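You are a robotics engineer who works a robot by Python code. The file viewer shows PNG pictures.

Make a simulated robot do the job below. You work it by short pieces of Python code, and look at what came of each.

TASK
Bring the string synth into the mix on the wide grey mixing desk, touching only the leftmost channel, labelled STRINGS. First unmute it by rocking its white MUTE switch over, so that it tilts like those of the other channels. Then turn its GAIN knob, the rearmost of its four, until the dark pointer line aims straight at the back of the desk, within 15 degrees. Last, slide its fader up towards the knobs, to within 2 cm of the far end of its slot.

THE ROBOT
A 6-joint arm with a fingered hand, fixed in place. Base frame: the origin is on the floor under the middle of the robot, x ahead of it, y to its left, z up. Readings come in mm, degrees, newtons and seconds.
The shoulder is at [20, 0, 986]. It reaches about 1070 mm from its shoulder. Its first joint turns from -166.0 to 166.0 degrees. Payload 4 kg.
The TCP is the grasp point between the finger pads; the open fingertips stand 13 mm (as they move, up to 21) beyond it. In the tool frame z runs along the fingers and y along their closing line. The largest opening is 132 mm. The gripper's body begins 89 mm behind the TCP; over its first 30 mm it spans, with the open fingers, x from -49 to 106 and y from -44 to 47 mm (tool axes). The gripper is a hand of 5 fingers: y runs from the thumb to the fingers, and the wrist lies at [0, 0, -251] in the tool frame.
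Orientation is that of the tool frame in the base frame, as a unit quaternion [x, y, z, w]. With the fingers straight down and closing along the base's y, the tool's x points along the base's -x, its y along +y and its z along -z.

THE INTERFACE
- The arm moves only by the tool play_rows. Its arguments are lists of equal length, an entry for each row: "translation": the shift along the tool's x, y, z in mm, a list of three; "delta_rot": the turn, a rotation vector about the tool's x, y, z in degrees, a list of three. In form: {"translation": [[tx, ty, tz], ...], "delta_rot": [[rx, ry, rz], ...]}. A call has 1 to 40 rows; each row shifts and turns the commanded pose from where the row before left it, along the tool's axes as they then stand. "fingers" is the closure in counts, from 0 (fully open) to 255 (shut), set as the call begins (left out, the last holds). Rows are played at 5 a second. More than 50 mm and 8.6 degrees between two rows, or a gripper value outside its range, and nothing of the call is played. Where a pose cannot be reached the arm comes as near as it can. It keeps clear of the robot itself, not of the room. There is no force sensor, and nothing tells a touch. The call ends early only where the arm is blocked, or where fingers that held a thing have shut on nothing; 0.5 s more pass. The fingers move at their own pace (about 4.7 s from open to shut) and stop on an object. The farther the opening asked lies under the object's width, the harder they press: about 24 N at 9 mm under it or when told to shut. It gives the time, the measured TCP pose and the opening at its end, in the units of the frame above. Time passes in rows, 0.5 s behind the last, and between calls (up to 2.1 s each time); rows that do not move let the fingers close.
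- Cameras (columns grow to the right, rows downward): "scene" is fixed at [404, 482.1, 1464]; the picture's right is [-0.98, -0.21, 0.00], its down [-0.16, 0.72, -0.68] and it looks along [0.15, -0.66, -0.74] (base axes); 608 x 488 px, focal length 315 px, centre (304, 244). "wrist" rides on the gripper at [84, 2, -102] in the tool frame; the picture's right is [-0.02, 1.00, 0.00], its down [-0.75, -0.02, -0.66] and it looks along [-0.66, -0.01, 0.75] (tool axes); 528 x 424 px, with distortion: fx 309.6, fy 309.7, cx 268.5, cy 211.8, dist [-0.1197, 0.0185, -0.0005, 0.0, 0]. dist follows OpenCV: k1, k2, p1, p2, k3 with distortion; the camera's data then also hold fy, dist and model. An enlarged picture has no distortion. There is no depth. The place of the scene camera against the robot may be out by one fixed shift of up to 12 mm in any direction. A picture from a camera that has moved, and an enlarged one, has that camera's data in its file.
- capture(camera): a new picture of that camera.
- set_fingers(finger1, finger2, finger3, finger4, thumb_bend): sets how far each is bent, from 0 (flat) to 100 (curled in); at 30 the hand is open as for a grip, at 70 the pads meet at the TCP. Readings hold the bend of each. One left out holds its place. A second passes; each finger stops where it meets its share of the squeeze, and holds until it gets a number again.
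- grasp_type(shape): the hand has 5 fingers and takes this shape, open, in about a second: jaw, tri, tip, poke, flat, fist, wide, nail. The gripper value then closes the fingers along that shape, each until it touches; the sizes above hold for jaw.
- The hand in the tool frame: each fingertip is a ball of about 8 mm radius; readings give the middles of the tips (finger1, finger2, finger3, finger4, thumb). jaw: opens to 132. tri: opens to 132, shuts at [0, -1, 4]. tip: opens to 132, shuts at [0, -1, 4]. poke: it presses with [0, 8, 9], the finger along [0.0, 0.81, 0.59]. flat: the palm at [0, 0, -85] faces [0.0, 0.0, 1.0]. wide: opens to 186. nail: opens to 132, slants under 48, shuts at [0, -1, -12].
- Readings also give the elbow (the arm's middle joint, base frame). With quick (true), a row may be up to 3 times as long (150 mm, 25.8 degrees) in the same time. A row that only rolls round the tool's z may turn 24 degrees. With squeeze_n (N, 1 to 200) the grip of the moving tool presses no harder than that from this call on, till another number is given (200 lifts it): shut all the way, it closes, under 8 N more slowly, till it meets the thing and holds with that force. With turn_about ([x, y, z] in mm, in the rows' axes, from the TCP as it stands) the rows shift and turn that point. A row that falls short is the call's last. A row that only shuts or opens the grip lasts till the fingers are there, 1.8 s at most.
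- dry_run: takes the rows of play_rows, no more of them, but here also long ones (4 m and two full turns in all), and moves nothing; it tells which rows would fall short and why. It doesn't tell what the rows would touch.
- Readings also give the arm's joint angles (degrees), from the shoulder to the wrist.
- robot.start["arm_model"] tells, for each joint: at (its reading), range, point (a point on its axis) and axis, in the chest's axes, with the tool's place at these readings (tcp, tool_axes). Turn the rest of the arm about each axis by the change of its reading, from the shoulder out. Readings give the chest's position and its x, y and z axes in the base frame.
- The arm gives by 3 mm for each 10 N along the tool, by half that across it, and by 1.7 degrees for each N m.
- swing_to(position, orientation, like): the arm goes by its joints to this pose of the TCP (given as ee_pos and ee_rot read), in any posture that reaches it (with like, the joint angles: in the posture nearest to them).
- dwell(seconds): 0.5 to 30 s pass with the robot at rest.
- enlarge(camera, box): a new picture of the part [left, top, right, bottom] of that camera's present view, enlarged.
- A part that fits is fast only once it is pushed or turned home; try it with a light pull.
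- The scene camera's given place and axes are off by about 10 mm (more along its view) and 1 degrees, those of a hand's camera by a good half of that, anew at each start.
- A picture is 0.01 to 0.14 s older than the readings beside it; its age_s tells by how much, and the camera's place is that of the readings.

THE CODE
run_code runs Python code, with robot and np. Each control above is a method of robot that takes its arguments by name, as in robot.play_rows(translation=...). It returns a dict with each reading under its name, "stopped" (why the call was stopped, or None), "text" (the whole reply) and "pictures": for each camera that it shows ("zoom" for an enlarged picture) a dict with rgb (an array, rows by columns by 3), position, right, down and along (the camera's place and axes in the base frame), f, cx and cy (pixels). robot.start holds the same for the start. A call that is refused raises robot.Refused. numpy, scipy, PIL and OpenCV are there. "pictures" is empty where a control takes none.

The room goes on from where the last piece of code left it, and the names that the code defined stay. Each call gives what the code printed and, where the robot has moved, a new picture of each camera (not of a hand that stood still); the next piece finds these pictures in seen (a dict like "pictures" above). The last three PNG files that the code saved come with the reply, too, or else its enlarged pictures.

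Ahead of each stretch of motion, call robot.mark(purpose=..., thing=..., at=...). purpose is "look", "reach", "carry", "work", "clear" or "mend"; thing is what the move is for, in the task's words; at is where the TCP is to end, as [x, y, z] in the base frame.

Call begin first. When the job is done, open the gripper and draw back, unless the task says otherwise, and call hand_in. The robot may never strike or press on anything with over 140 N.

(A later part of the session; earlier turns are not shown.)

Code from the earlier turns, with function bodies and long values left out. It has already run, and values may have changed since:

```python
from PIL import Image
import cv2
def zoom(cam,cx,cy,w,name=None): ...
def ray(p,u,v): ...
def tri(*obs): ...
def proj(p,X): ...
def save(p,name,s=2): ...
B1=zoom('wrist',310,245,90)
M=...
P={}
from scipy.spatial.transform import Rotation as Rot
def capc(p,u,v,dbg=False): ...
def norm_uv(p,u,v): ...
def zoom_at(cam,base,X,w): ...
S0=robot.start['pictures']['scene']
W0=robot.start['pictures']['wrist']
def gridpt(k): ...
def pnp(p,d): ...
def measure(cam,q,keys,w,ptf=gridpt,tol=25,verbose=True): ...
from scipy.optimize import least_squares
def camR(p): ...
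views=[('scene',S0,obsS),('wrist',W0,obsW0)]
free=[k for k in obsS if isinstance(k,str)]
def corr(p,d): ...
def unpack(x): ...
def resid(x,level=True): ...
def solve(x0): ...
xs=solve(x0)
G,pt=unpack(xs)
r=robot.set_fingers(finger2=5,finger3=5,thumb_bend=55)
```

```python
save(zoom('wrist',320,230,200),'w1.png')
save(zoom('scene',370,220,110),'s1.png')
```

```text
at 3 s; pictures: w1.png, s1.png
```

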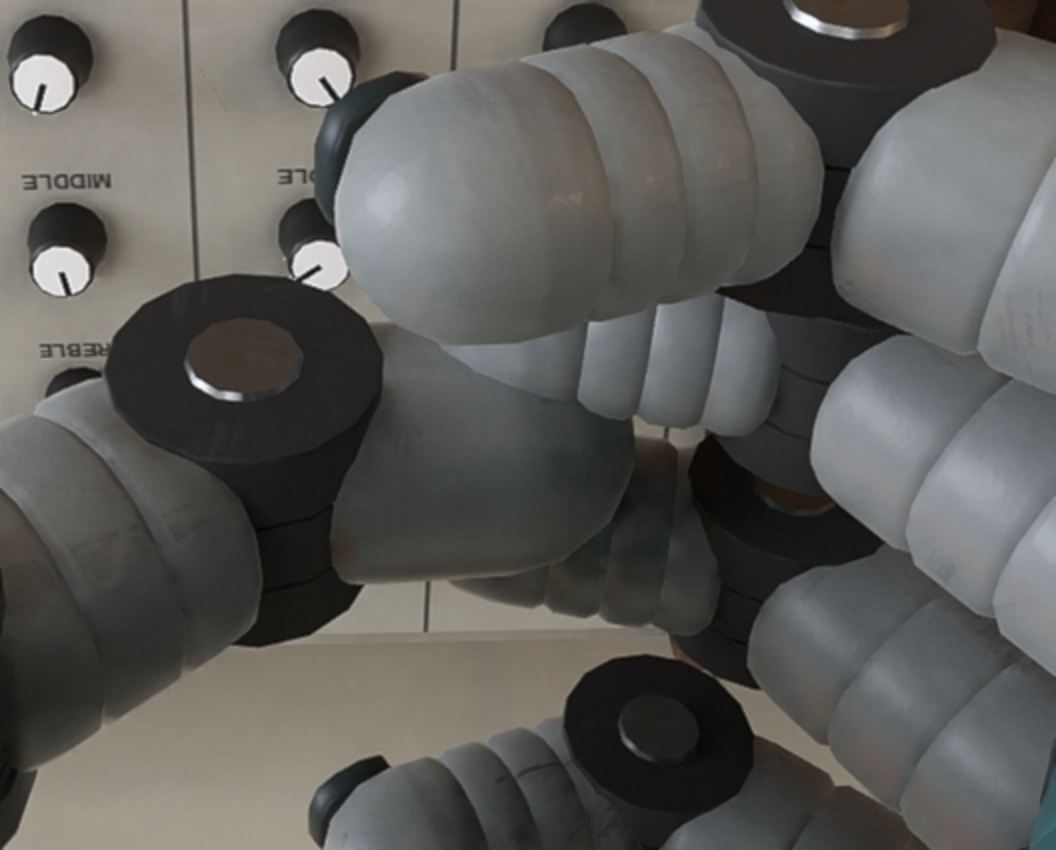

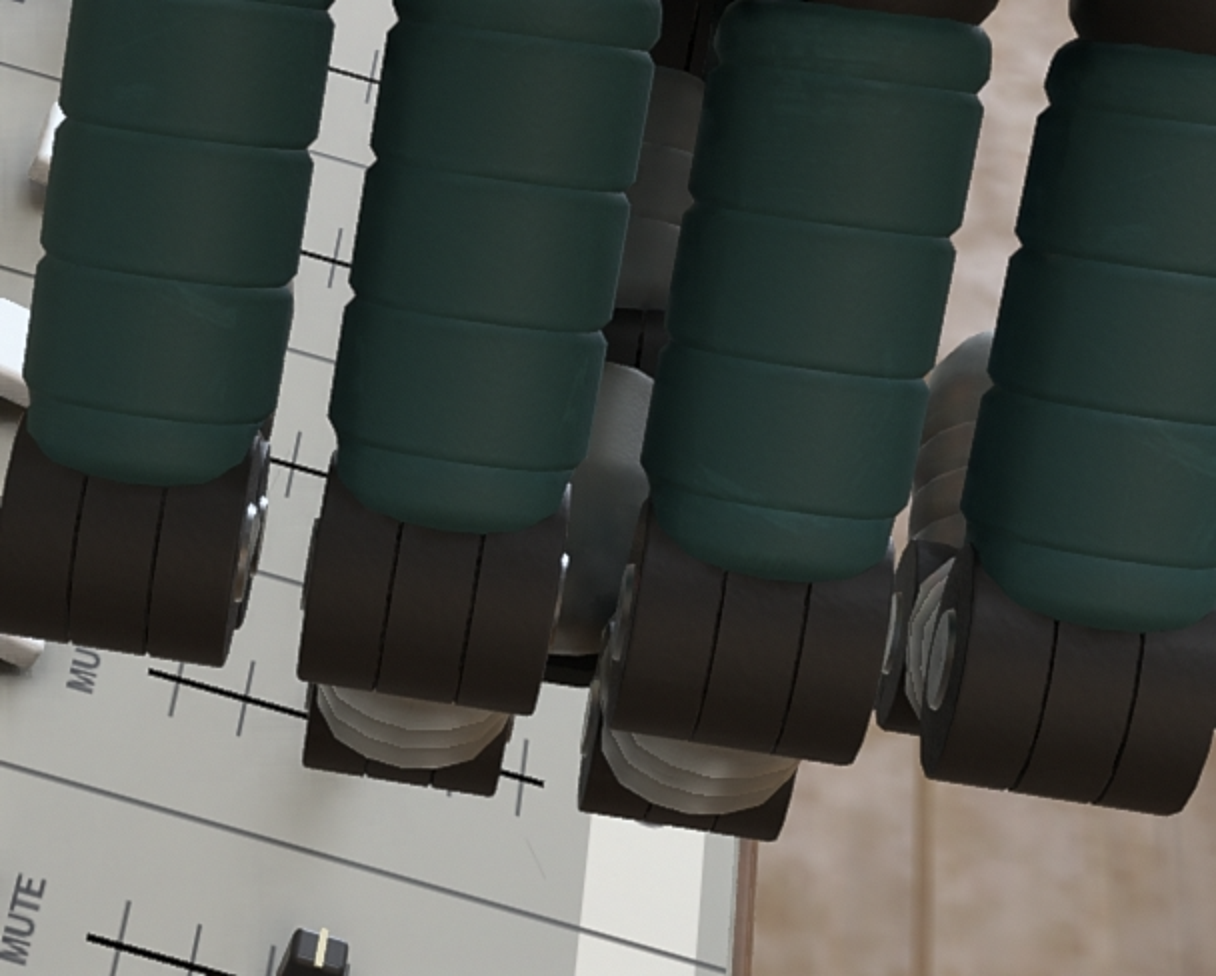

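```python
robot.mark(purpose='mend',thing='thumb caught between the fingers',at=[394.8,240.2,1255.8])
r=robot.grasp_type(shape='tri');print(r['text'])
```

```text
time: 3.9
ee_pos: [394.8, 240.2, 1255.7]
ee_rot: [0.0, 1.0, 0.0, 0.001]
width: 131.5
shape: tri
bend: [9.0, 31.0, 31.0, 9.0, 31.0]
fingertips: [[34.7, 95.0, -6.9], [12.4, 72.7, 5.7], [-12.8, 73.2, 6.2], [-35.0, 96.2, -7.0], [-0.5, -66.8, 7.4]]
joint angles: [-32.8, 6.8, 0.0, 77.7, -0.1, 95.5, -57.1]
elbow: [100.8, 52.1, 1433.4]
chest position: [0.1, -1.8, 985.4]
chest axes: [[1.0, 0.0, 0.0], [0.0, 1.0, 0.0], [0.0, 0.0, 1.0]]
at 4 s; pictures: scene, wrist
```

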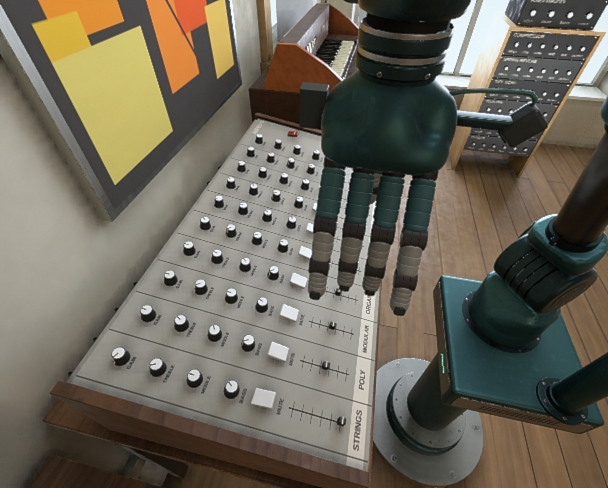

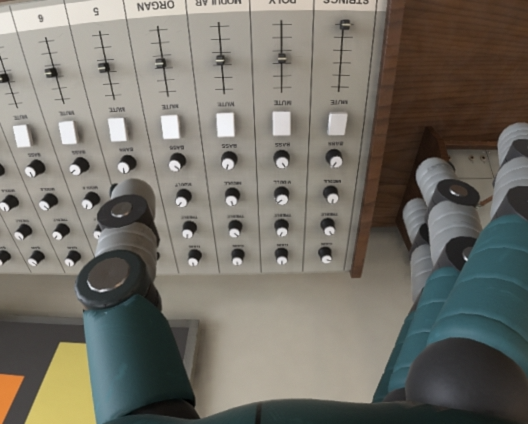

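```python
from scipy.spatial.transform import Slerp
last=r
cmdP=np.array(r['ee_pos'],float);cmdR=Rot.from_quat(r['ee_rot'])
def rows_from(poses):
    p,R=cmdP,cmdR;T=[];D=[]
    for p2,R2 in poses:
        T.append(R.inv().apply(p2-p).round(3).tolist());D.append(np.degrees((R.inv()*R2).as_rotvec()).round(4).tolist());p,R=p2,R2
    return T,D
def ease(n): 
    t=np.arange(1,n+1)/n;return t*t*(3-2*t)
def line(p1,R1,n,p0=None,R0=None):
    p0=cmdP if p0 is None else p0;R0=cmdR if R0 is None else R0
    sl=Slerp([0,1],Rot.concatenate([R0,R1]))
    return [(p0+(np.array(p1)-p0)*s,sl(s)) for s in ease(n)]
def play(poses,**kw):
    global cmdP,cmdR,last
    T,D=rows_from(poses)
    r=robot.play_rows(translation=T,delta_rot=D,**kw);last=r
    cmdP,cmdR=poses[-1]
    print(r['text']);print('stopped',r['stopped'],'err',(np.array(r['ee_pos'])-cmdP).round(1),np.degrees((cmdR.inv()*Rot.from_quat(r['ee_rot'])).as_rotvec()).round(2))
    return r
def dry(poses):
    T,D=rows_from(poses);print(robot.dry_run(translation=T,delta_rot=D)['text'], 'max',np.linalg.norm(T,axis=1).max().round(1),np.linalg.norm(D,axis=1).max().round(1))
def toolR(lean=0,spin=0,pitch=0):
    u,v,n=G.T
    return Rot.from_rotvec(n*np.radians(spin))*Rot.from_rotvec(v*np.radians(pitch))*Rot.from_rotvec(u*np.radians(lean))*Rot.from_matrix(np.array([-u,v,-n]).T)
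def C(p): return corr(p,xs[:6] if np.linalg.norm(np.array(p['position'])-S0['position'])<1 else xs[6:12])
for k in M:
    if k.startswith('m'):
        X,e=tri(*[(C(p),u/2,v/2) for p,u,v in M[k]]);P[k]=X;print(k,X.round(1),(G.T@(X-pt((0,0)))).round(1),e)
Rm=toolR(lean=20);print(Rm.as_matrix().round(2))
mf=(P['m_frontR']+P['m_frontL'])/2
tgt=mf+G[:,0]*5+G[:,2]*118-Rm.apply([0,-50,11]);print(tgt)
ps=line(tgt,Rm,10);dry(ps)
```

```text
m_backR [507.2 326.8 973.4] [-208.8  -10.6  -13.4] [0.2, 0.2]
m_backL [506.9 347.9 974.9] [-208.9   10.5  -11.9] [0.2, 0.2]
m_frontR [478.6 326.7 973.8] [-236.9  -10.8   -8. ] [0.0, 0.0]
m_frontL [478.2 348.  974.4] [-237.2   10.6   -7.3] [0.1, 0.1]
m2_backR [503.9 252.1 978.5] [-211.2  -85.4   -7.8] [0.2, 0.2]
m2_backL [504.3 273.5 979.1] [-210.6  -63.9   -7.2] [0.4, 0.4]
m2_frontR [476.2 252.3 968.2] [-240.2  -85.2  -13.1] [0.1, 0.1]
m2_frontL [476.8 273.2 967.9] [-239.7  -64.2  -13.5] [0.5, 0.5]
[[-0.98 -0.06  0.16]
 [ 0.    0.94  0.34]
 [-0.17  0.34 -0.93]]
[ 458.22551625  380.59335947 1118.21852732]
would fall short: row 4, 5, 6, 7, 8, 9, 10 (row 4: joint 4 at its end (1 is at the shoulder); short by 23.0 mm and 3.0 degrees; another posture of the arm reaches the last pose)
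fingertips at the last pose, as now bent (base frame): [[417.0, 469.0, 1151.0], [443.0, 452.0, 1135.0], [467.0, 452.0, 1139.0], [486.0, 469.0, 1163.0], [463.0, 321.0, 1089.0]] max 30.6 3.3
at 4 s; pictures: scene, wrist
```

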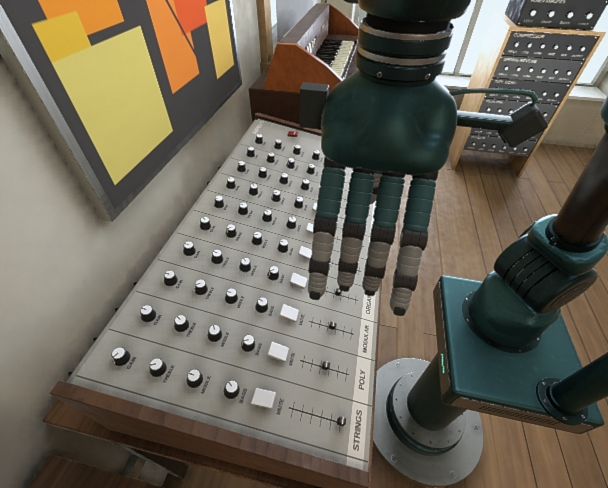

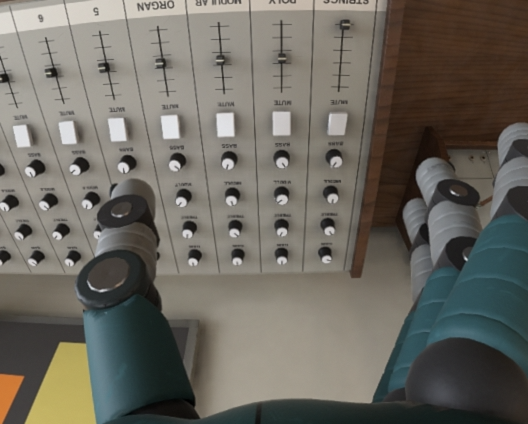

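```python
am=robot.start['arm_model'];CH=np.array([0.1,-1.8,985.4])
at=np.array(am['at']);rng=np.array(am['range']);J=[0,1,3,4,5,6]
def fk(q,allp=False):
    R=np.eye(3);t=np.zeros(3);pts=[]
    for i in J:
        a=np.array(am['axis'][i]);a/=np.linalg.norm(a);c=np.array(am['point'][i])
        pts.append(R@c+t+CH)
        Ri=Rot.from_rotvec(a*np.radians(q[i]-at[i])).as_matrix()
        t=t+R@(c-Ri@c);R=R@Ri
    p=R@np.array(am['tcp'])+t+CH;Rt=Rot.from_matrix(R@np.array(am['tool_axes']).T)
    return (p,Rt,pts) if allp else (p,Rt)
def ik(p,R,q0):
    def f(z):
        q=np.zeros(7);q[J]=z;p2,R2=fk(q)
        return np.r_[p2-p,np.degrees((R.inv()*R2).as_rotvec())*5]
    s=least_squares(f,np.clip(np.array(q0,float)[J],rng[J,0]+.01,rng[J,1]-.01),bounds=(rng[J,0],rng[J,1]))
    q=np.zeros(7);q[J]=s.x;return q,np.linalg.norm(s.fun)
np.set_printoptions(suppress=True,linewidth=150)
gain=pt((0,0));fad=(pt('fadR')+pt('fadL'))/2
print('knob')
for h in(60,30,0):
  for sp in(35,-35):
    q,e=ik(gain+G[:,2]*h,toolR(spin=sp),[-25,50,0,110,0,60,-60]);print(h,sp,q.round(0),round(e,1))
for nm,X in(('mute',mf),('fader',fad-G[:,0]*25)):
  print(nm)
  for lean,pitch in((0,0),(0,10),(7,0),(10,0),(15,0),(20,0),(15,-10),(20,-10)):
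    for h in (100,0):
      R=toolR(lean=lean,pitch=pitch)
      q,e=ik(X+G[:,2]*h-R.apply([0,-50,11]),R,[-35,30,0,70,0,60,-60]);print(lean,pitch,h,q.round(0),round(e,1))
```

```text
knob
60 35 [ -31.   48.    0.   38.   31.   83. -125.] 13.5
60 -35 [-31.  48.   0.  38.  31.  83. -55.] 13.5
30 35 [ -31.   51.    0.   37.   33.   82. -127.] 6.1
30 -35 [-31.  51.   0.  37.  33.  82. -57.] 6.1
0 35 [ -31.   52.    0.   39.   28.   79. -122.] 0.0
0 -35 [-31.  52.   0.  39.  28.  79. -52.] 0.0
mute
0 0 100 [-47.  22.   0.  85.  18.  66. -60.] 0.0
0 0 0 [-45.  26.   0.  93.  12.  53. -55.] 0.0
0 10 100 [-41.  25.   0.  78.  -0.  77. -48.] 0.0
0 10 0 [-40.  30.   0.  86.  -0.  64. -50.] 0.0
7 0 100 [-43.  18.   0.  90.   3.  60. -51.] 0.0
7 0 0 [-41.  24.   0.  98.   2.  47. -51.] 0.0
10 0 100 [-41.  17.   0.  91.  -2.  58. -48.] 0.0
10 0 0 [-39.  22.   0.  99.  -2.  44. -50.] 0.0
15 0 100 [-37.  15.   0.  94. -10.  54. -45.] 0.0
15 0 0 [-36.  21.   0. 102.  -8.  40. -49.] 0.0
20 0 100 [-34.  14.   0.  96. -17.  49. -43.] 0.0
20 0 0 [-33.  20.   0. 104. -14.  36. -48.] 0.0
15 -10 100 [-43.  11.   0. 101.   3.  43. -52.] 0.0
15 -10 0 [-41.  18.   0. 109.   2.  28. -52.] 0.0
20 -10 100 [-39.  10.   0. 104.  -4.  38. -51.] 0.0
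20 -10 0 [-38.  16.   0. 112.  -5.  24. -53.] 0.0
fader
0 0 100 [-59.  12.   0. 103.  17.  59. -46.] 0.0
0 0 0 [-56.  18.   0. 111.  12.  45. -43.] 0.0
0 10 100 [-51.  15.   0.  98.  -0.  67. -39.] 0.0
0 10 0 [-50.  21.   0. 106.  -0.  53. -40.] 0.0
7 0 100 [-55.   8.   0. 107.   7.  53. -42.] 0.0
7 0 0 [-53.  15.   0. 115.   5.  38. -41.] 0.0
10 0 100 [-53.   7.   0. 109.   3.  50. -40.] 0.0
10 0 0 [-51.  14.   0. 117.   2.  35. -41.] 0.0
15 0 100 [-50.   5.   0. 112.  -3.  46. -39.] 0.0
15 0 0 [-48.  12.   0. 120.  -3.  31. -41.] 0.0
20 0 100 [-46.   3.   0. 114.  -9.  41. -38.] 0.0
20 0 0 [-45.  10.   0. 123.  -8.  26. -42.] 0.0
15 -10 100 [-58.   2.   0. 117.  10.  37. -43.] 0.0
15 -10 0 [-55.  10.   0. 125.   7.  21. -42.] 0.0
20 -10 100 [-54.  -0.   0. 120.   4.  33. -42.] 0.0
20 -10 0 [-52.   8.   0. 128.   2.  16. -43.] 0.0
at 4 s; pictures: none, as the robot has not moved
```

```python
def jpath(p1,R1,n,q1g,q0=None,p0=None,R0=None):
    p0=cmdP if p0 is None else p0;R0=cmdR if R0 is None else R0
    q0=np.array(last['joint angles']) if q0 is None else q0
    q1,e=ik(np.array(p1),R1,q1g);print('ik',q1.round(1),round(e,2))
    a,Ra=fk(q0);dp=p0-a;dr=(R0*Ra.inv()).as_rotvec();out=[]
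    for s in ease(n):
        p,R=fk(q0+(q1-q0)*s);out.append((p+dp*(1-s),Rot.from_rotvec(dr*(1-s))*R))
    return out
ps=jpath(tgt,Rm,10,[-34,14,0,96,-17,49,-43])
T,D=rows_from(ps);d=robot.dry_run(translation=T,delta_rot=D);print(d['text'])
if 'would fall short' not in d['text']:
    robot.mark(purpose='reach',thing='STRINGS MUTE switch',at=tgt.round(1).tolist())
    r=play(ps,fingers=100)
```

```text
ik [-33.7  13.6   0.   93.8 -18.3  51.8 -41.6] 0.0
every row is in reach
fingertips at the last pose, as now bent (base frame): [[417.0, 470.0, 1151.0], [443.0, 452.0, 1135.0], [467.0, 452.0, 1139.0], [486.0, 470.0, 1163.0], [463.0, 321.0, 1089.0]]
time: 6.3
ee_pos: [458.1, 381.6, 1118.8]
ee_rot: [-0.013, 0.982, 0.171, 0.084]
width: 80.0
shape: tri
bend: [2.0, 46.0, 46.0, 2.0, 46.0]
fingertips: [[35.0, 102.7, -11.4], [12.0, 48.1, 5.2], [-12.5, 48.6, 5.2], [-35.3, 102.1, -10.9], [0.0, -49.8, 2.8]]
joint angles: [-33.8, 13.7, 0.0, 93.6, -18.3, 52.3, -41.2]
elbow: [143.2, 82.0, 1418.2]
joints allow a turn about the tool's z of: [210.0, -130.0]
chest position: [0.1, -1.8, 985.4]
chest axes: [[1.0, 0.0, 0.0], [0.0, 1.0, 0.0], [0.0, 0.0, 1.0]]
stopped None err [-0.1  1.   0.6] [0.25 0.14 0.22]
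at 6 s; pictures: scene, wrist
```

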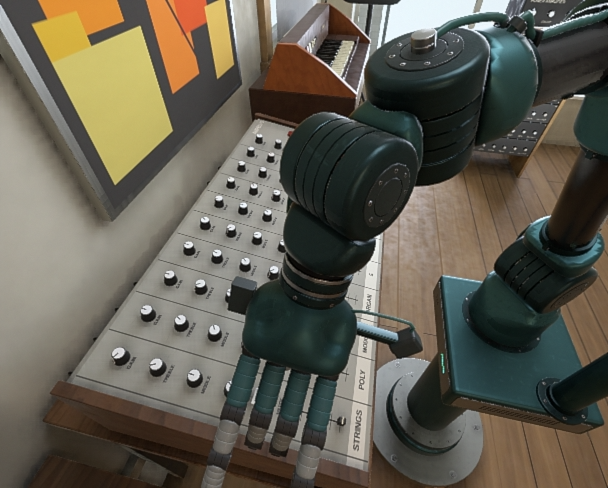

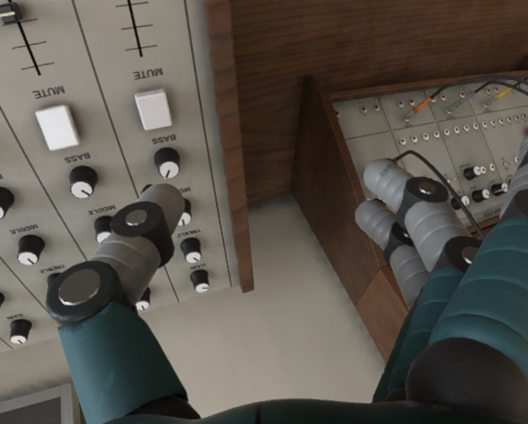

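```python
W1=seen['wrist']
keys=[(0,0),(0,1),(0,3),(1,3),(2,2),(2,0)]
print(proj(C(W1),[pt(k) for k in keys]).round(1))
obsW1=measure('wrist',C(W1),keys,88,ptf=pt,tol=110)
print(obsW1.keys())
C1=zoom('wrist',110,50,110);C2=zoom('wrist',155,115,88);C3=zoom('wrist',215,270,88)
save(C1,'c1.png');save(C2,'c2.png');save(C3,'c3.png')
```

```text
[[197.  295.5]
 [187.3 265.1]
 [160.5 176.4]
 [ 69.6 197.6]
 [ 15.9 267.5]
 [ 71.9 331.5]]
skip (2, 0) (np.float64(126.5), 0.81, np.float64(1.02))
dict_keys([(0, 0), (0, 1), (0, 3), (1, 3), (2, 2)])
at 6 s; pictures: c1.png, c2.png, c3.png
```

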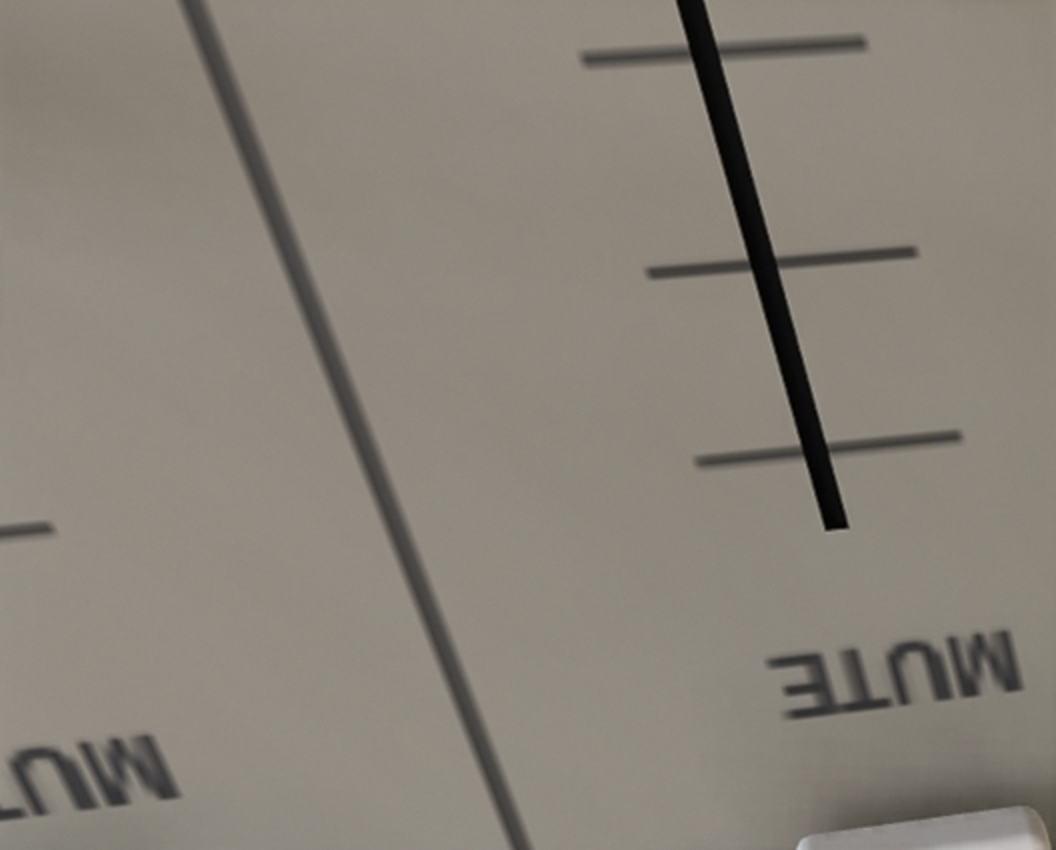

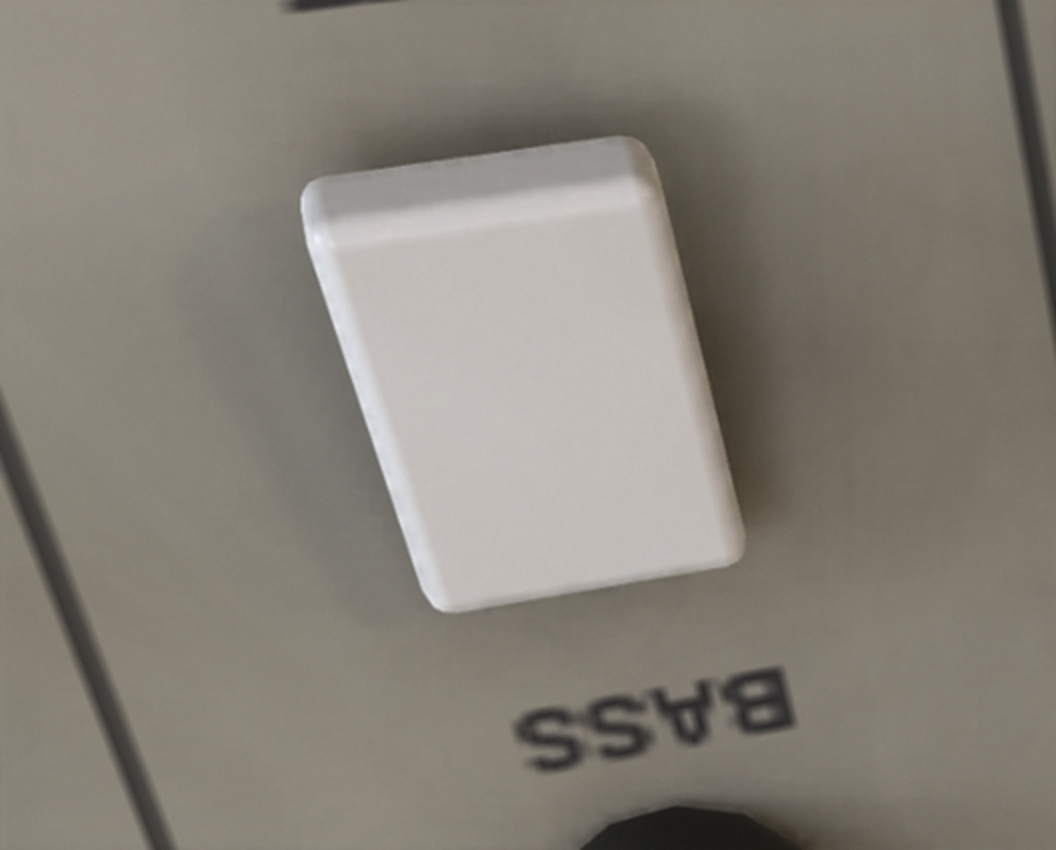

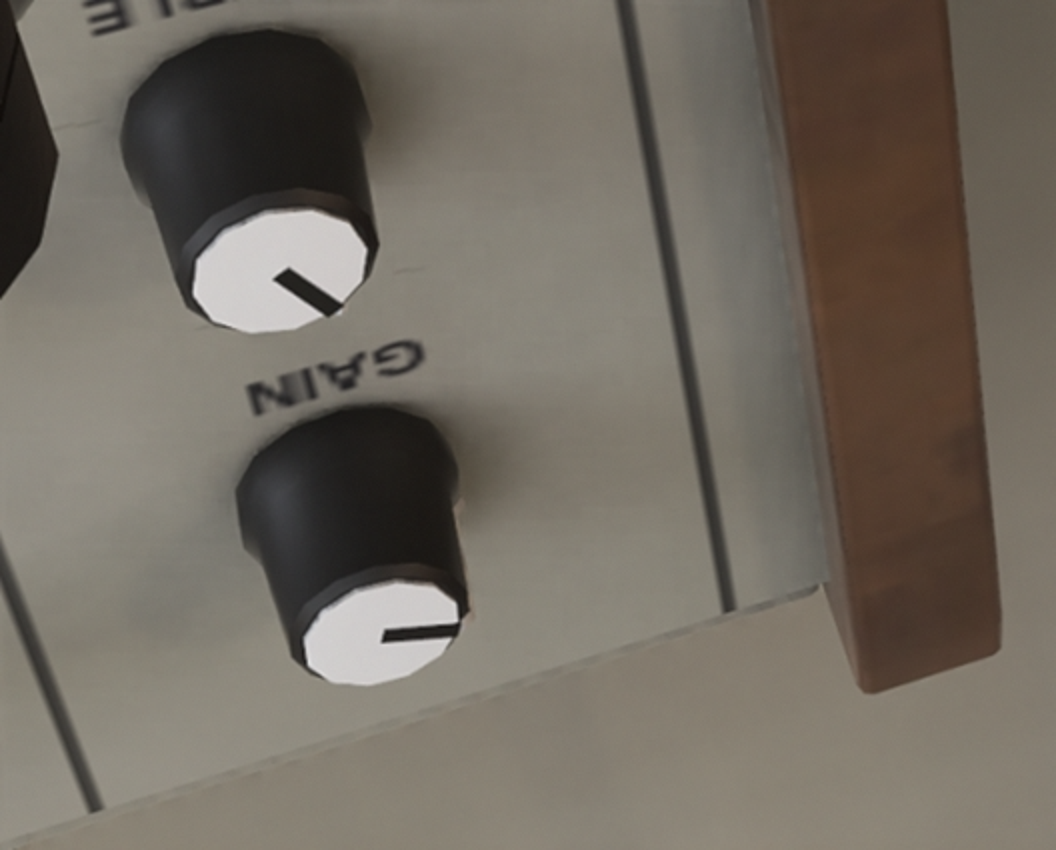

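```python
def n2(p,U,V): return norm_uv(p,(U+.5)/2-.5,(V+.5)/2-.5)
obsW1.update(slot_end=n2(C1,836,529),t1R=n2(C1,695,462),t1L=n2(C1,962,436),t3R=n2(C1,581,59),t3L=n2(C1,867,43),line1_end=n2(C3,97,811))
views.append(('wrist',W1,obsW1))
NF=22+3*len(free)
def resid(x,level=True):
    G,pt=unpack(x);r=[];j=0
    for cam,p,o in views:
        if cam=='scene': d=x[:6]
        else:
            e=x[NF+6*j:NF+6*j+6];j+=1;d=x[6:12]+e;r+=list(e[:3]/0.4)+list(e[3:]/0.08)
        q=corr(p,d);R=camR(q)
        fs=1+(x[20] if cam=='scene' else x[21])
        X=(np.array([pt(k) for k in o])-q['position'])@R
        r+=list(((fs*X[:,:2]/X[:,2:]-np.array(list(o.values())))/0.0004).ravel())
    r+=list(x[:3]/10)+list(x[3:6]/0.8)+list(x[6:9]/4)+list(x[9:12]/0.45)+list(x[20:22]/0.003)
    if level: r.append(x[17]/0.05)
    return np.array(r)
xs=solve(np.r_[xs[:NF],np.zeros(12)]);G,pt=unpack(xs)
def loc(X): return (G.T@(X-pt((0,0)))).round(1)
for k in free: print(k,pt(k).round(1),loc(pt(k)))
M['m_frontR']+=((C2,322,240),);M['m_frontL']+=((C2,648,195),);M['m_backR']+=((C2,440,603),);M['m_backL']+=((C2,737,555),)
def mutes():
  for k in M:
    if k.startswith('m'):
        X,e=tri(*[(C(p),u/2,v/2) for p,u,v in M[k]]);P[k]=X;print(k,X.round(1),loc(X),e)
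mutes()
X,e=tri((C(C3),866/2,694/2),(C(B1),1012/2,813/2),(C(S0),118/2,762/2));print('cheek',X,loc(X),e)
```

```text
rms 0.34596546880694623
scene [ -7.94  -2.79 -18.64   1.11   0.31  -0.14]
wrist [-1.32 -0.31 -0.83 -0.15  0.57  0.32] [3.66 3.54 2.6  0.2  0.18 0.18]
grid [ 738.298  342.74  1001.764    0.052  -10.096   -0.002   62.024   80.033    0.      -0.001] [4.305 3.565 4.849 0.225 0.225 0.049 0.534 0.695 0.002 0.002]
gain_tip [ 741.2  351.3 1002.5] [3.  8.5 0.2]
line1_end [789.2 304.1 987.2] [ 47.5 -38.7 -23.3]
slot_end [464.6 342.5 929.4] [-282.1    0.   -23.3]
slot2_end [464.6 262.6 929.2] [-282.2  -79.9  -23.4]
slot2_beg [374.4 262.4 912.9] [-373.9  -80.   -23.7]
t1R [457.7 331.5 928.2] [-289.1  -11.   -23.2]
t1L [457.6 356.5 928.5] [-289.1   14.1  -22.9]
t3R [426.4 332.3 922.9] [-320.9  -10.2  -22.9]
t3L [426.5 356.5 922.7] [-320.8   14.1  -23.1]
t5R [394.7 331.4 917.3] [-353.1  -11.   -22.9]
t5L [394.6 356.4 917.1] [-353.2   14.   -23.1]
t6L [379.1 356.4 914.5] [-368.9   14.   -22.9]
fadR [377.1 337.4 930.9] [-368.    -5.    -6.5]
fadL [377.  347.7 931.7] [-368.     5.2   -5.6]
lab [363.2 303.7 911.3] [-385.2  -38.7  -23.3]
m_backR [521.  331.1 948.2] [-223.3  -11.4  -14.6] [0.4, 0.4, 0.4]
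m_backL [520.6 353.8 949.5] [-223.4   11.3  -13.3] [0.3, 0.3, 0.6]
m_frontR [490.4 331.  948.3] [-253.5  -11.5   -9.2] [0.2, 0.3, 0.4]
m_frontL [489.9 353.9 949.2] [-253.7   11.3   -8.2] [0.3, 0.4, 0.4]
m2_backR [517.4 250.9 953.5] [-226.   -91.6   -8.7] [0.3, 0.3]
m2_backL [517.9 273.9 954.2] [-225.4  -68.7   -8.2] [0.3, 0.3]
m2_frontR [487.8 251.1 942.5] [-257.   -91.5  -14.4] [0.0, 0.0]
m2_frontL [488.4 273.5 942.1] [-256.5  -69.   -14.9] [0.3, 0.3]
cheek [800.50211314 398.986602   998.32774845] [ 60.7  56.2 -14.3] [0.4, 0.7, 0.6]
at 6 s; pictures: none, as the robot has not moved
```

```python
def tipsW(r=None):
    r=last if r is None else r
    return np.array(r['ee_pos'])+Rot.from_quat(r['ee_rot']).apply(np.array(r['fingertips']))
def ballpts(p,c,rad):
    d=c-p['position'];L=np.linalg.norm(d);d/=L;a=np.cross(d,[0,0,1.]);a/=np.linalg.norm(a);b=np.cross(d,a)
    t=np.linspace(0,2*np.pi,48,endpoint=False);rr=rad*L/np.sqrt(L*L-rad*rad)
    return proj(p,c+rr*(np.outer(np.cos(t),a)+np.outer(np.sin(t),b)))
def overlay(p,name,r=None,extra=(),s=2):
    im=cv2.resize(np.asarray(p['rgb']).astype(np.uint8),None,fx=s,fy=s,interpolation=cv2.INTER_CUBIC);q=C(p)
    for c,rad in zip(tipsW(r),[8,8,8,8,10]):
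        for u,v in ballpts(q,c,rad):
            if abs(u)<3000 and abs(v)<3000: cv2.circle(im,(int(round((u+.5)*s-.5)),int(round((v+.5)*s-.5))),2,(255,0,0),-1)
    for X in extra:
        u,v=proj(q,X)[0];cv2.circle(im,(int(round((u+.5)*s-.5)),int(round((v+.5)*s-.5))),3,(0,255,0),-1)
    Image.fromarray(im).save(name)
D1=zoom('wrist',155,210,110);D2=zoom('wrist',390,195,130)
overlay(D1,'c1.png');overlay(D2,'c2.png');overlay(W0,'c3.png',robot.start)
r1=last
```

```text
at 6 s; pictures: c1.png, c2.png, c3.png
```

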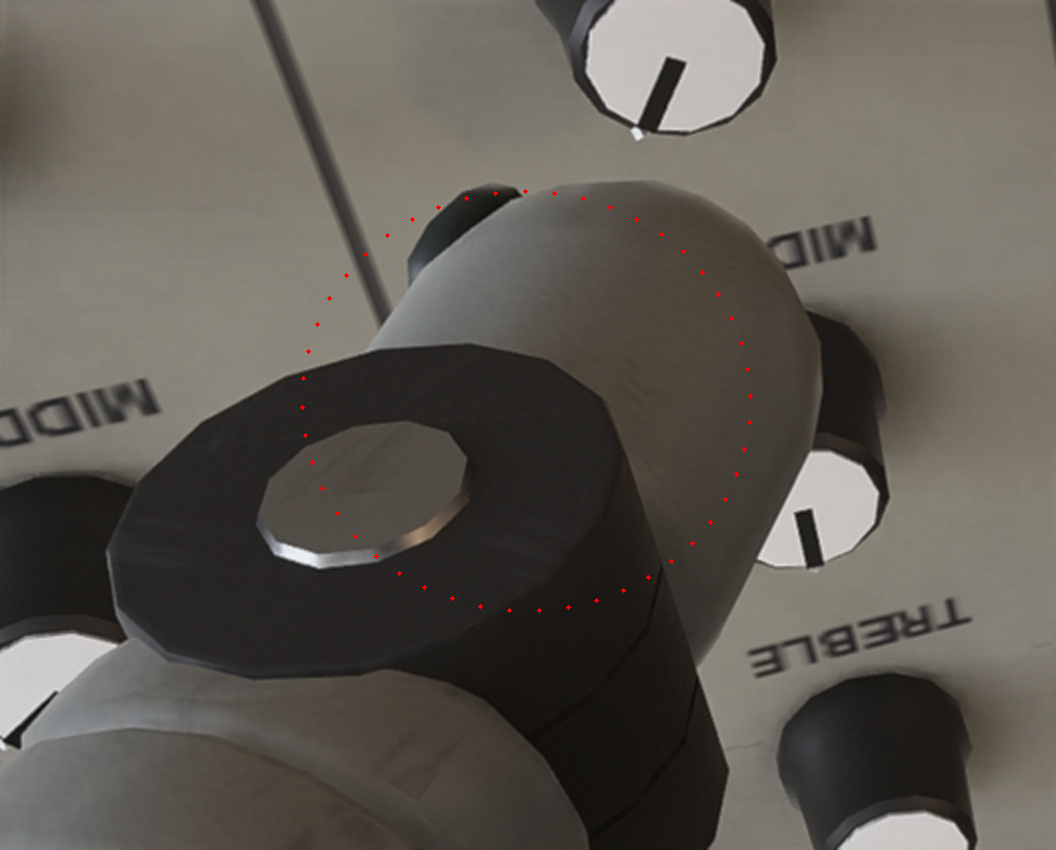

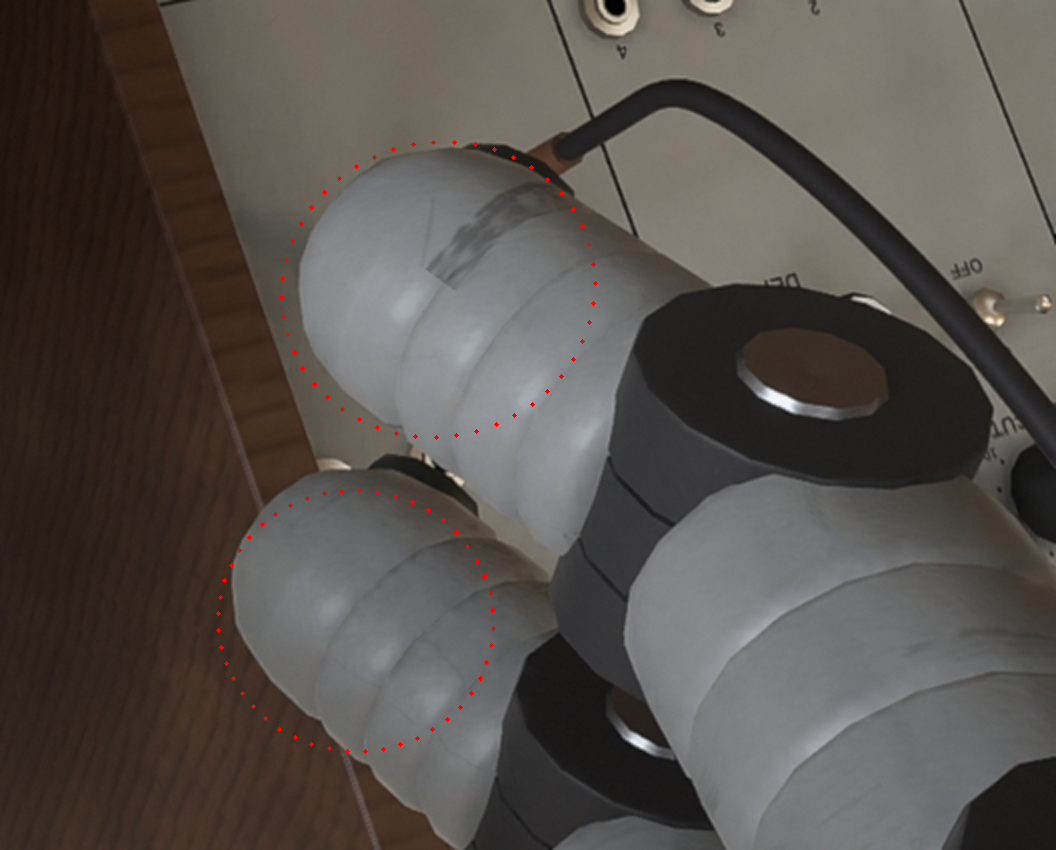

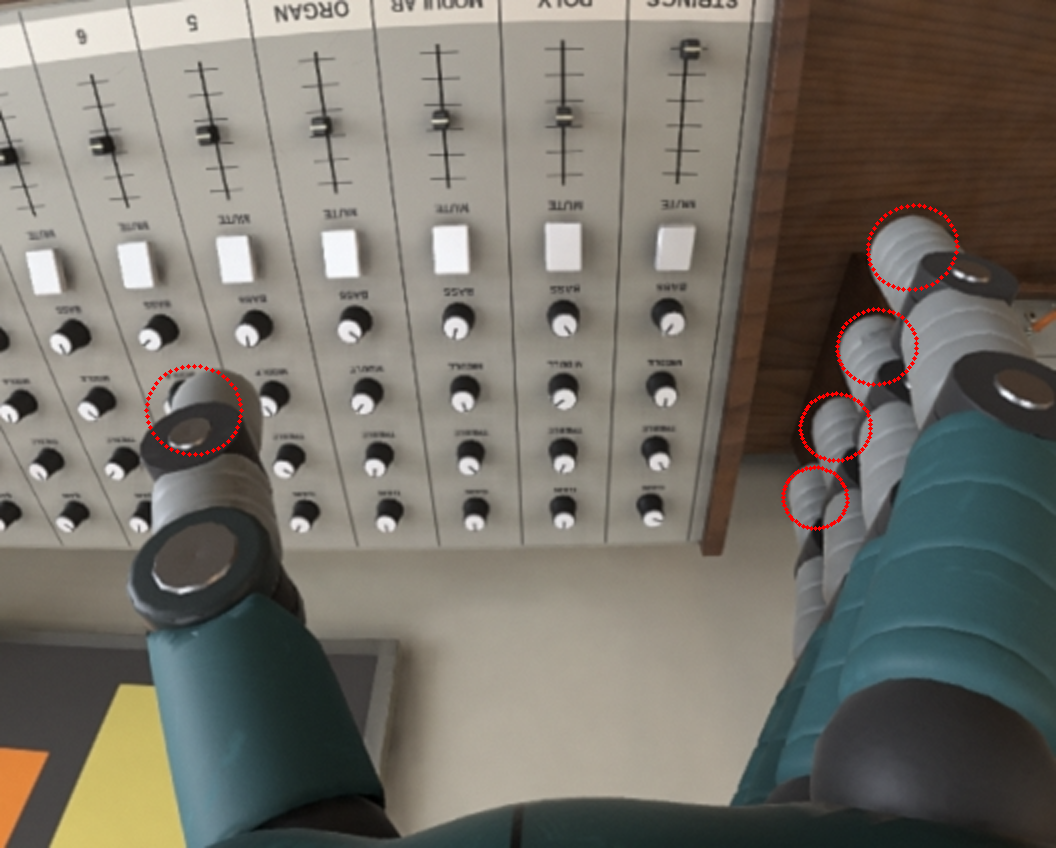

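```python
t0=tipsW(robot.start);t1=tipsW(r1)
tipobs=[(W0,t0[i],ray(W0,u/2,v/2)[1]) for i,(u,v) in enumerate([(915,257),(878,353),(847,430),(821,495),(215,412)])]
tipobs+=[(W1,t1[4],ray(D1,300,195)[1]),(W1,t1[1],ray(D2,453/2,293/2)[1]),(W1,t1[2],ray(D2,184,300)[1])]
resid0=resid
def resid(x):
    r=list(resid0(x))
    for p,X,d in tipobs:
        dc=camR(p).T@d;q=corr(p,x[6:12]);Y=camR(q).T@(X-q['position'])
        r+=list((Y[:2]-dc[:2]/dc[2]*Y[2])/0.9)
    return np.array(r)
xs=solve(xs);G,pt=unpack(xs);mutes()
def W(l): return pt((0,0))+G@np.array(l,float)
TH=np.array([0,-50,3.])
Rm=toolR(lean=20)
tgt=W([-250,0,-9.5+10+18])-Rm.apply(TH);print(tgt)
print('tips at press',[loc(W([-250,0,-4])+Rm.apply(np.array(t)-TH)) for t in last['fingertips']])
ps=line(tgt,Rm,8);T,D=rows_from(ps);d=robot.dry_run(translation=T,delta_rot=D);print(d['text'])
if 'would fall short' not in d['text']:
    robot.mark(purpose='reach',thing='STRINGS MUTE switch',at=tgt.round(1).tolist())
    r=play(ps)
```

```text
rms 0.43089946847935556
scene [ -6.74  -5.39 -18.33   1.1    0.43  -0.2 ]
wrist [-3.9  -0.4  -3.5  -0.07  0.51  0.34] [0.55 0.54 0.69 0.18 0.15 0.15]
grid [ 737.481  339.662 1001.223    0.014   -9.977   -0.024   62.22    80.274   -0.       0.001] [1.674 1.132 1.543 0.192 0.202 0.048 0.239 0.319 0.002 0.002]
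m_backR [519.2 328.1 948.2] [-224.1  -11.5  -14.4] [0.3, 0.4, 0.1]
m_backL [518.9 350.9 949.5] [-224.2   11.3  -13.1] [0.3, 0.2, 0.4]
m_frontR [488.5 328.  948.4] [-254.4  -11.6   -8.8] [0.1, 0.4, 0.3]
m_frontL [488.1 350.9 949.3] [-254.6   11.3   -7.9] [0.1, 0.4, 0.3]
m2_backR [515.7 247.9 954. ] [-226.7  -91.7   -8.1] [0.3, 0.3]
m2_backL [516.1 270.9 954.7] [-226.1  -68.7   -7.5] [0.3, 0.3]
m2_frontR [486.  248.1 943. ] [-257.8  -91.5  -13.8] [0.0, 0.0]
m2_frontL [486.6 270.6 942.6] [-257.3  -69.   -14.3] [0.3, 0.3]
[484.5968818  385.57351842 995.72851647]
tips at press [array([-285. ,  138.6,   61.8]), array([-262. ,   92.9,   27.5]), array([-237.5,   93.4,   27.7]), array([-214.7,  138.2,   61.1]), array([-250. ,    0.1,   -3.7])]
every row is in reach
fingertips at the last pose, as now bent (base frame): [[442.0, 479.0, 1034.0], [470.0, 434.0, 1005.0], [494.0, 434.0, 1009.0], [511.0, 479.0, 1046.0], [488.0, 341.0, 976.0]]
time: 8.3
ee_pos: [483.6, 386.9, 996.4]
ee_rot: [-0.013, 0.982, 0.171, 0.083]
width: 79.7
shape: tri
bend: [1.0, 46.0, 46.0, 1.0, 46.0]
fingertips: [[35.5, 102.7, -11.7], [12.0, 48.1, 5.2], [-12.5, 48.6, 5.2], [-35.2, 102.5, -12.1], [0.0, -49.8, 2.8]]
joint angles: [-33.2, 21.4, 0.0, 102.6, -14.0, 36.3, -48.0]
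elbow: [189.0, 113.2, 1394.2]
joints allow a turn about the tool's z of: [220.0, -120.0]
chest position: [0.1, -1.8, 985.4]
chest axes: [[1.0, 0.0, 0.0], [0.0, 1.0, 0.0], [0.0, 0.0, 1.0]]
stopped None err [-1.   1.3  0.7] [0.24 0.26 0.28]
at 8 s; pictures: scene, wrist
```

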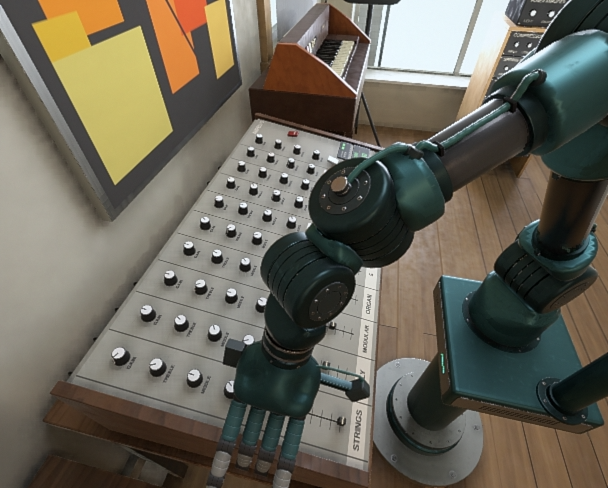

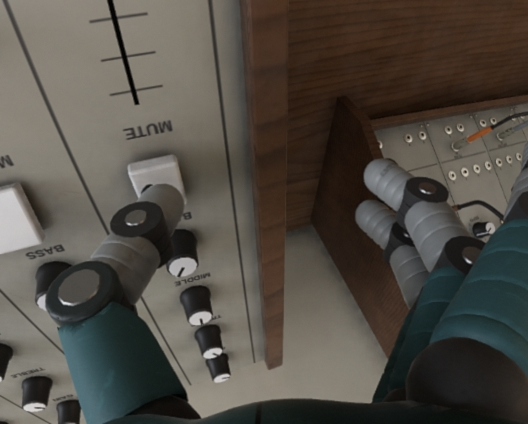

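```python
W2=seen['wrist']
obsW2=measure('wrist',C(W2),[(0,0),(0,1),(0,2),(0,3),(2,2)],88,ptf=pt,tol=40)
print(obsW2.keys())
E1=zoom('wrist',125,62,140);E2=zoom('wrist',155,185,110)
overlay(E1,'c1.png',extra=[pt(k) for k in('slot_end','t1R','t1L','t3R','t3L')]);overlay(E2,'c2.png',extra=[P[k] for k in P if k.startswith('m_')])
print(loc(tipsW()[4]))
```

```text
dict_keys([(0, 0), (0, 1), (0, 2), (0, 3)])
[-251.1    1.4   19.8]
at 8 s; pictures: c1.png, c2.png
```

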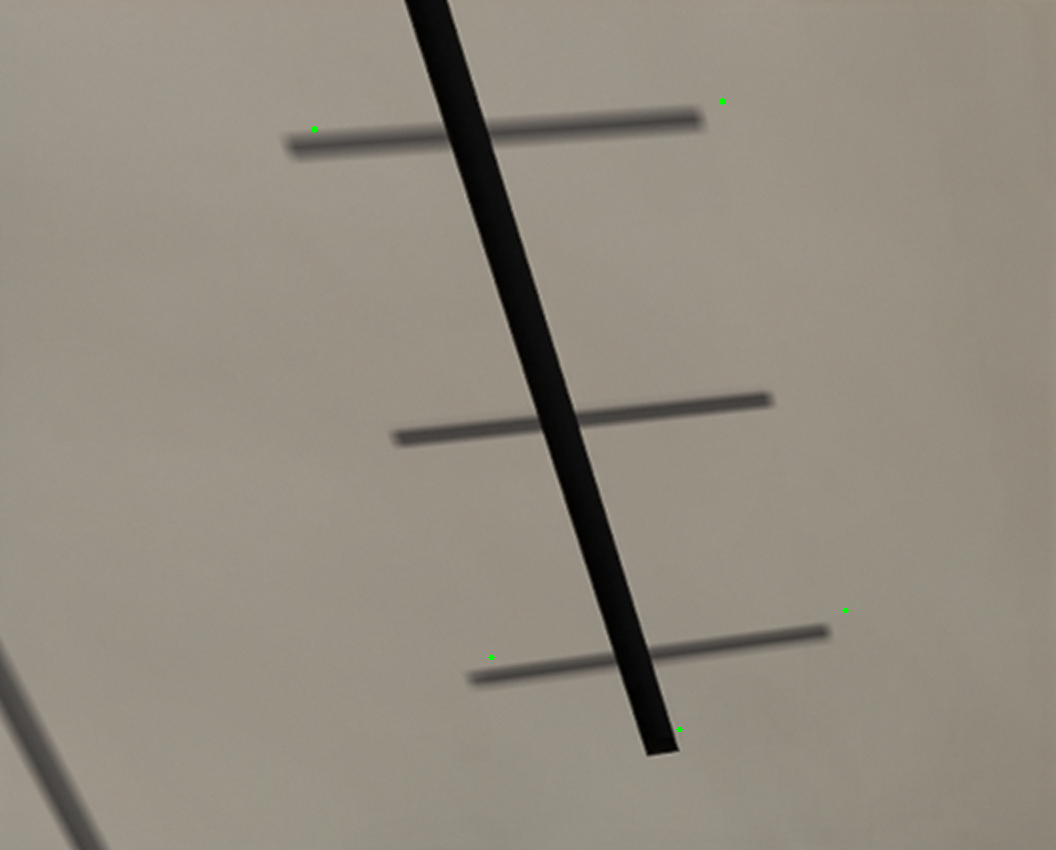

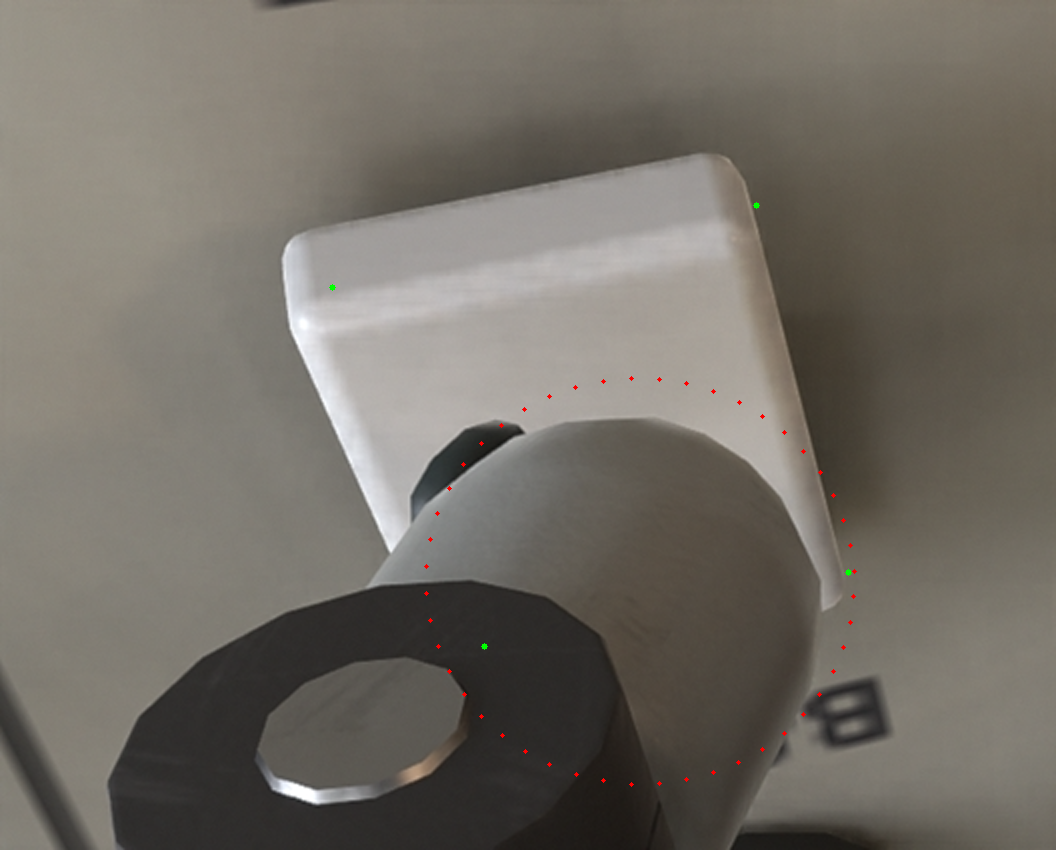

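```python
for p,rr in((W0,robot.start),(W1,r1),(D1,r1),(W2,last),(E2,last)):
    R=Rot.from_quat(rr['ee_rot']);print(R.inv().apply(p['position']-np.array(rr['ee_pos'])).round(2),np.degrees((R.inv()*Rot.from_matrix(camR(p))).as_rotvec()).round(2))
obsW2.update(slot_end=n2(E1,663,753),t1R=n2(E1,468,680),t1L=n2(E1,830,631),t3R=n2(E1,287,147),t3L=n2(E1,704,118))
views.append(('wrist',W2,obsW2));r2=last
xs=solve(np.r_[xs,np.zeros(6)]);G,pt=unpack(xs);print(xs[NF:].reshape(-1,6).round(2))
M['m_frontR']+=((E2,308,325),);M['m_frontL']+=((E2,738,238),);mutes()
print(loc(tipsW()[4]));print(resid(xs)[-16:].reshape(-1,2).round(1))
```

```text
[  84.4     3.4  -101.27] [-31.85 -32.53  86.88]
[ 85.02   2.32 -99.65] [-31.86 -32.44  86.9 ]
[ 85.02   2.32 -99.65] [-31.86 -32.44  86.9 ]
[  83.72    1.06 -102.24] [-31.99 -32.57  86.92]
[  83.72    1.06 -102.24] [-31.99 -32.57  86.92]
rms 0.48442361433758085
scene [ -5.88  -5.92 -15.41   1.1    0.43  -0.14]
wrist [-3.74 -0.51 -3.55 -0.14  0.47  0.32] [0.52 0.44 0.68 0.12 0.14 0.14]
grid [ 734.083  338.581 1004.437   -0.036  -10.009   -0.033   61.614   79.465   -0.       0.002] [1.044 0.975 0.939 0.177 0.148 0.047 0.155 0.21  0.002 0.002]
[[-0.02 -0.16  0.38  0.04  0.04  0.09]
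 [-0.04  0.67 -0.64 -0.09 -0.07 -0.03]
 [ 0.18 -0.49  0.31  0.04  0.07 -0.04]]
m_backR [518.  327.5 951.1] [-222.   -11.2  -15. ] [0.4, 0.6, 0.8]
m_backL [517.7 350.1 952.5] [-222.2   11.4  -13.6] [0.8, 0.4, 1.1]
m_frontR [487.3 327.3 952.2] [-252.1  -11.4   -8.6] [0.2, 0.4, 1.3, 0.7]
m_frontL [487.  350.  952.8] [-252.3   11.3   -7.9] [0.2, 0.4, 1.1, 0.6]
m2_backR [514.5 247.7 957.2] [-224.4  -91.    -8.4] [0.4, 0.4]
m2_backL [514.9 270.5 957.9] [-223.8  -68.2   -7.8] [0.3, 0.3]
m2_frontR [485.1 247.8 946.2] [-255.3  -90.9  -14.2] [0.0, 0.0]
m2_frontL [485.6 270.2 945.8] [-254.8  -68.6  -14.6] [0.3, 0.3]
[-248.3    2.2   16.2]
[[ 0.1 -1.1]
 [ 0.6 -1. ]
 [-2.1 -0.8]
 [-0.5  0.5]
 [-1.  -0.4]
 [ 0.4  0.8]
 [ 0.7  0.4]
 [ 0.9  1.5]]
at 8 s; pictures: none, as the robot has not moved
```

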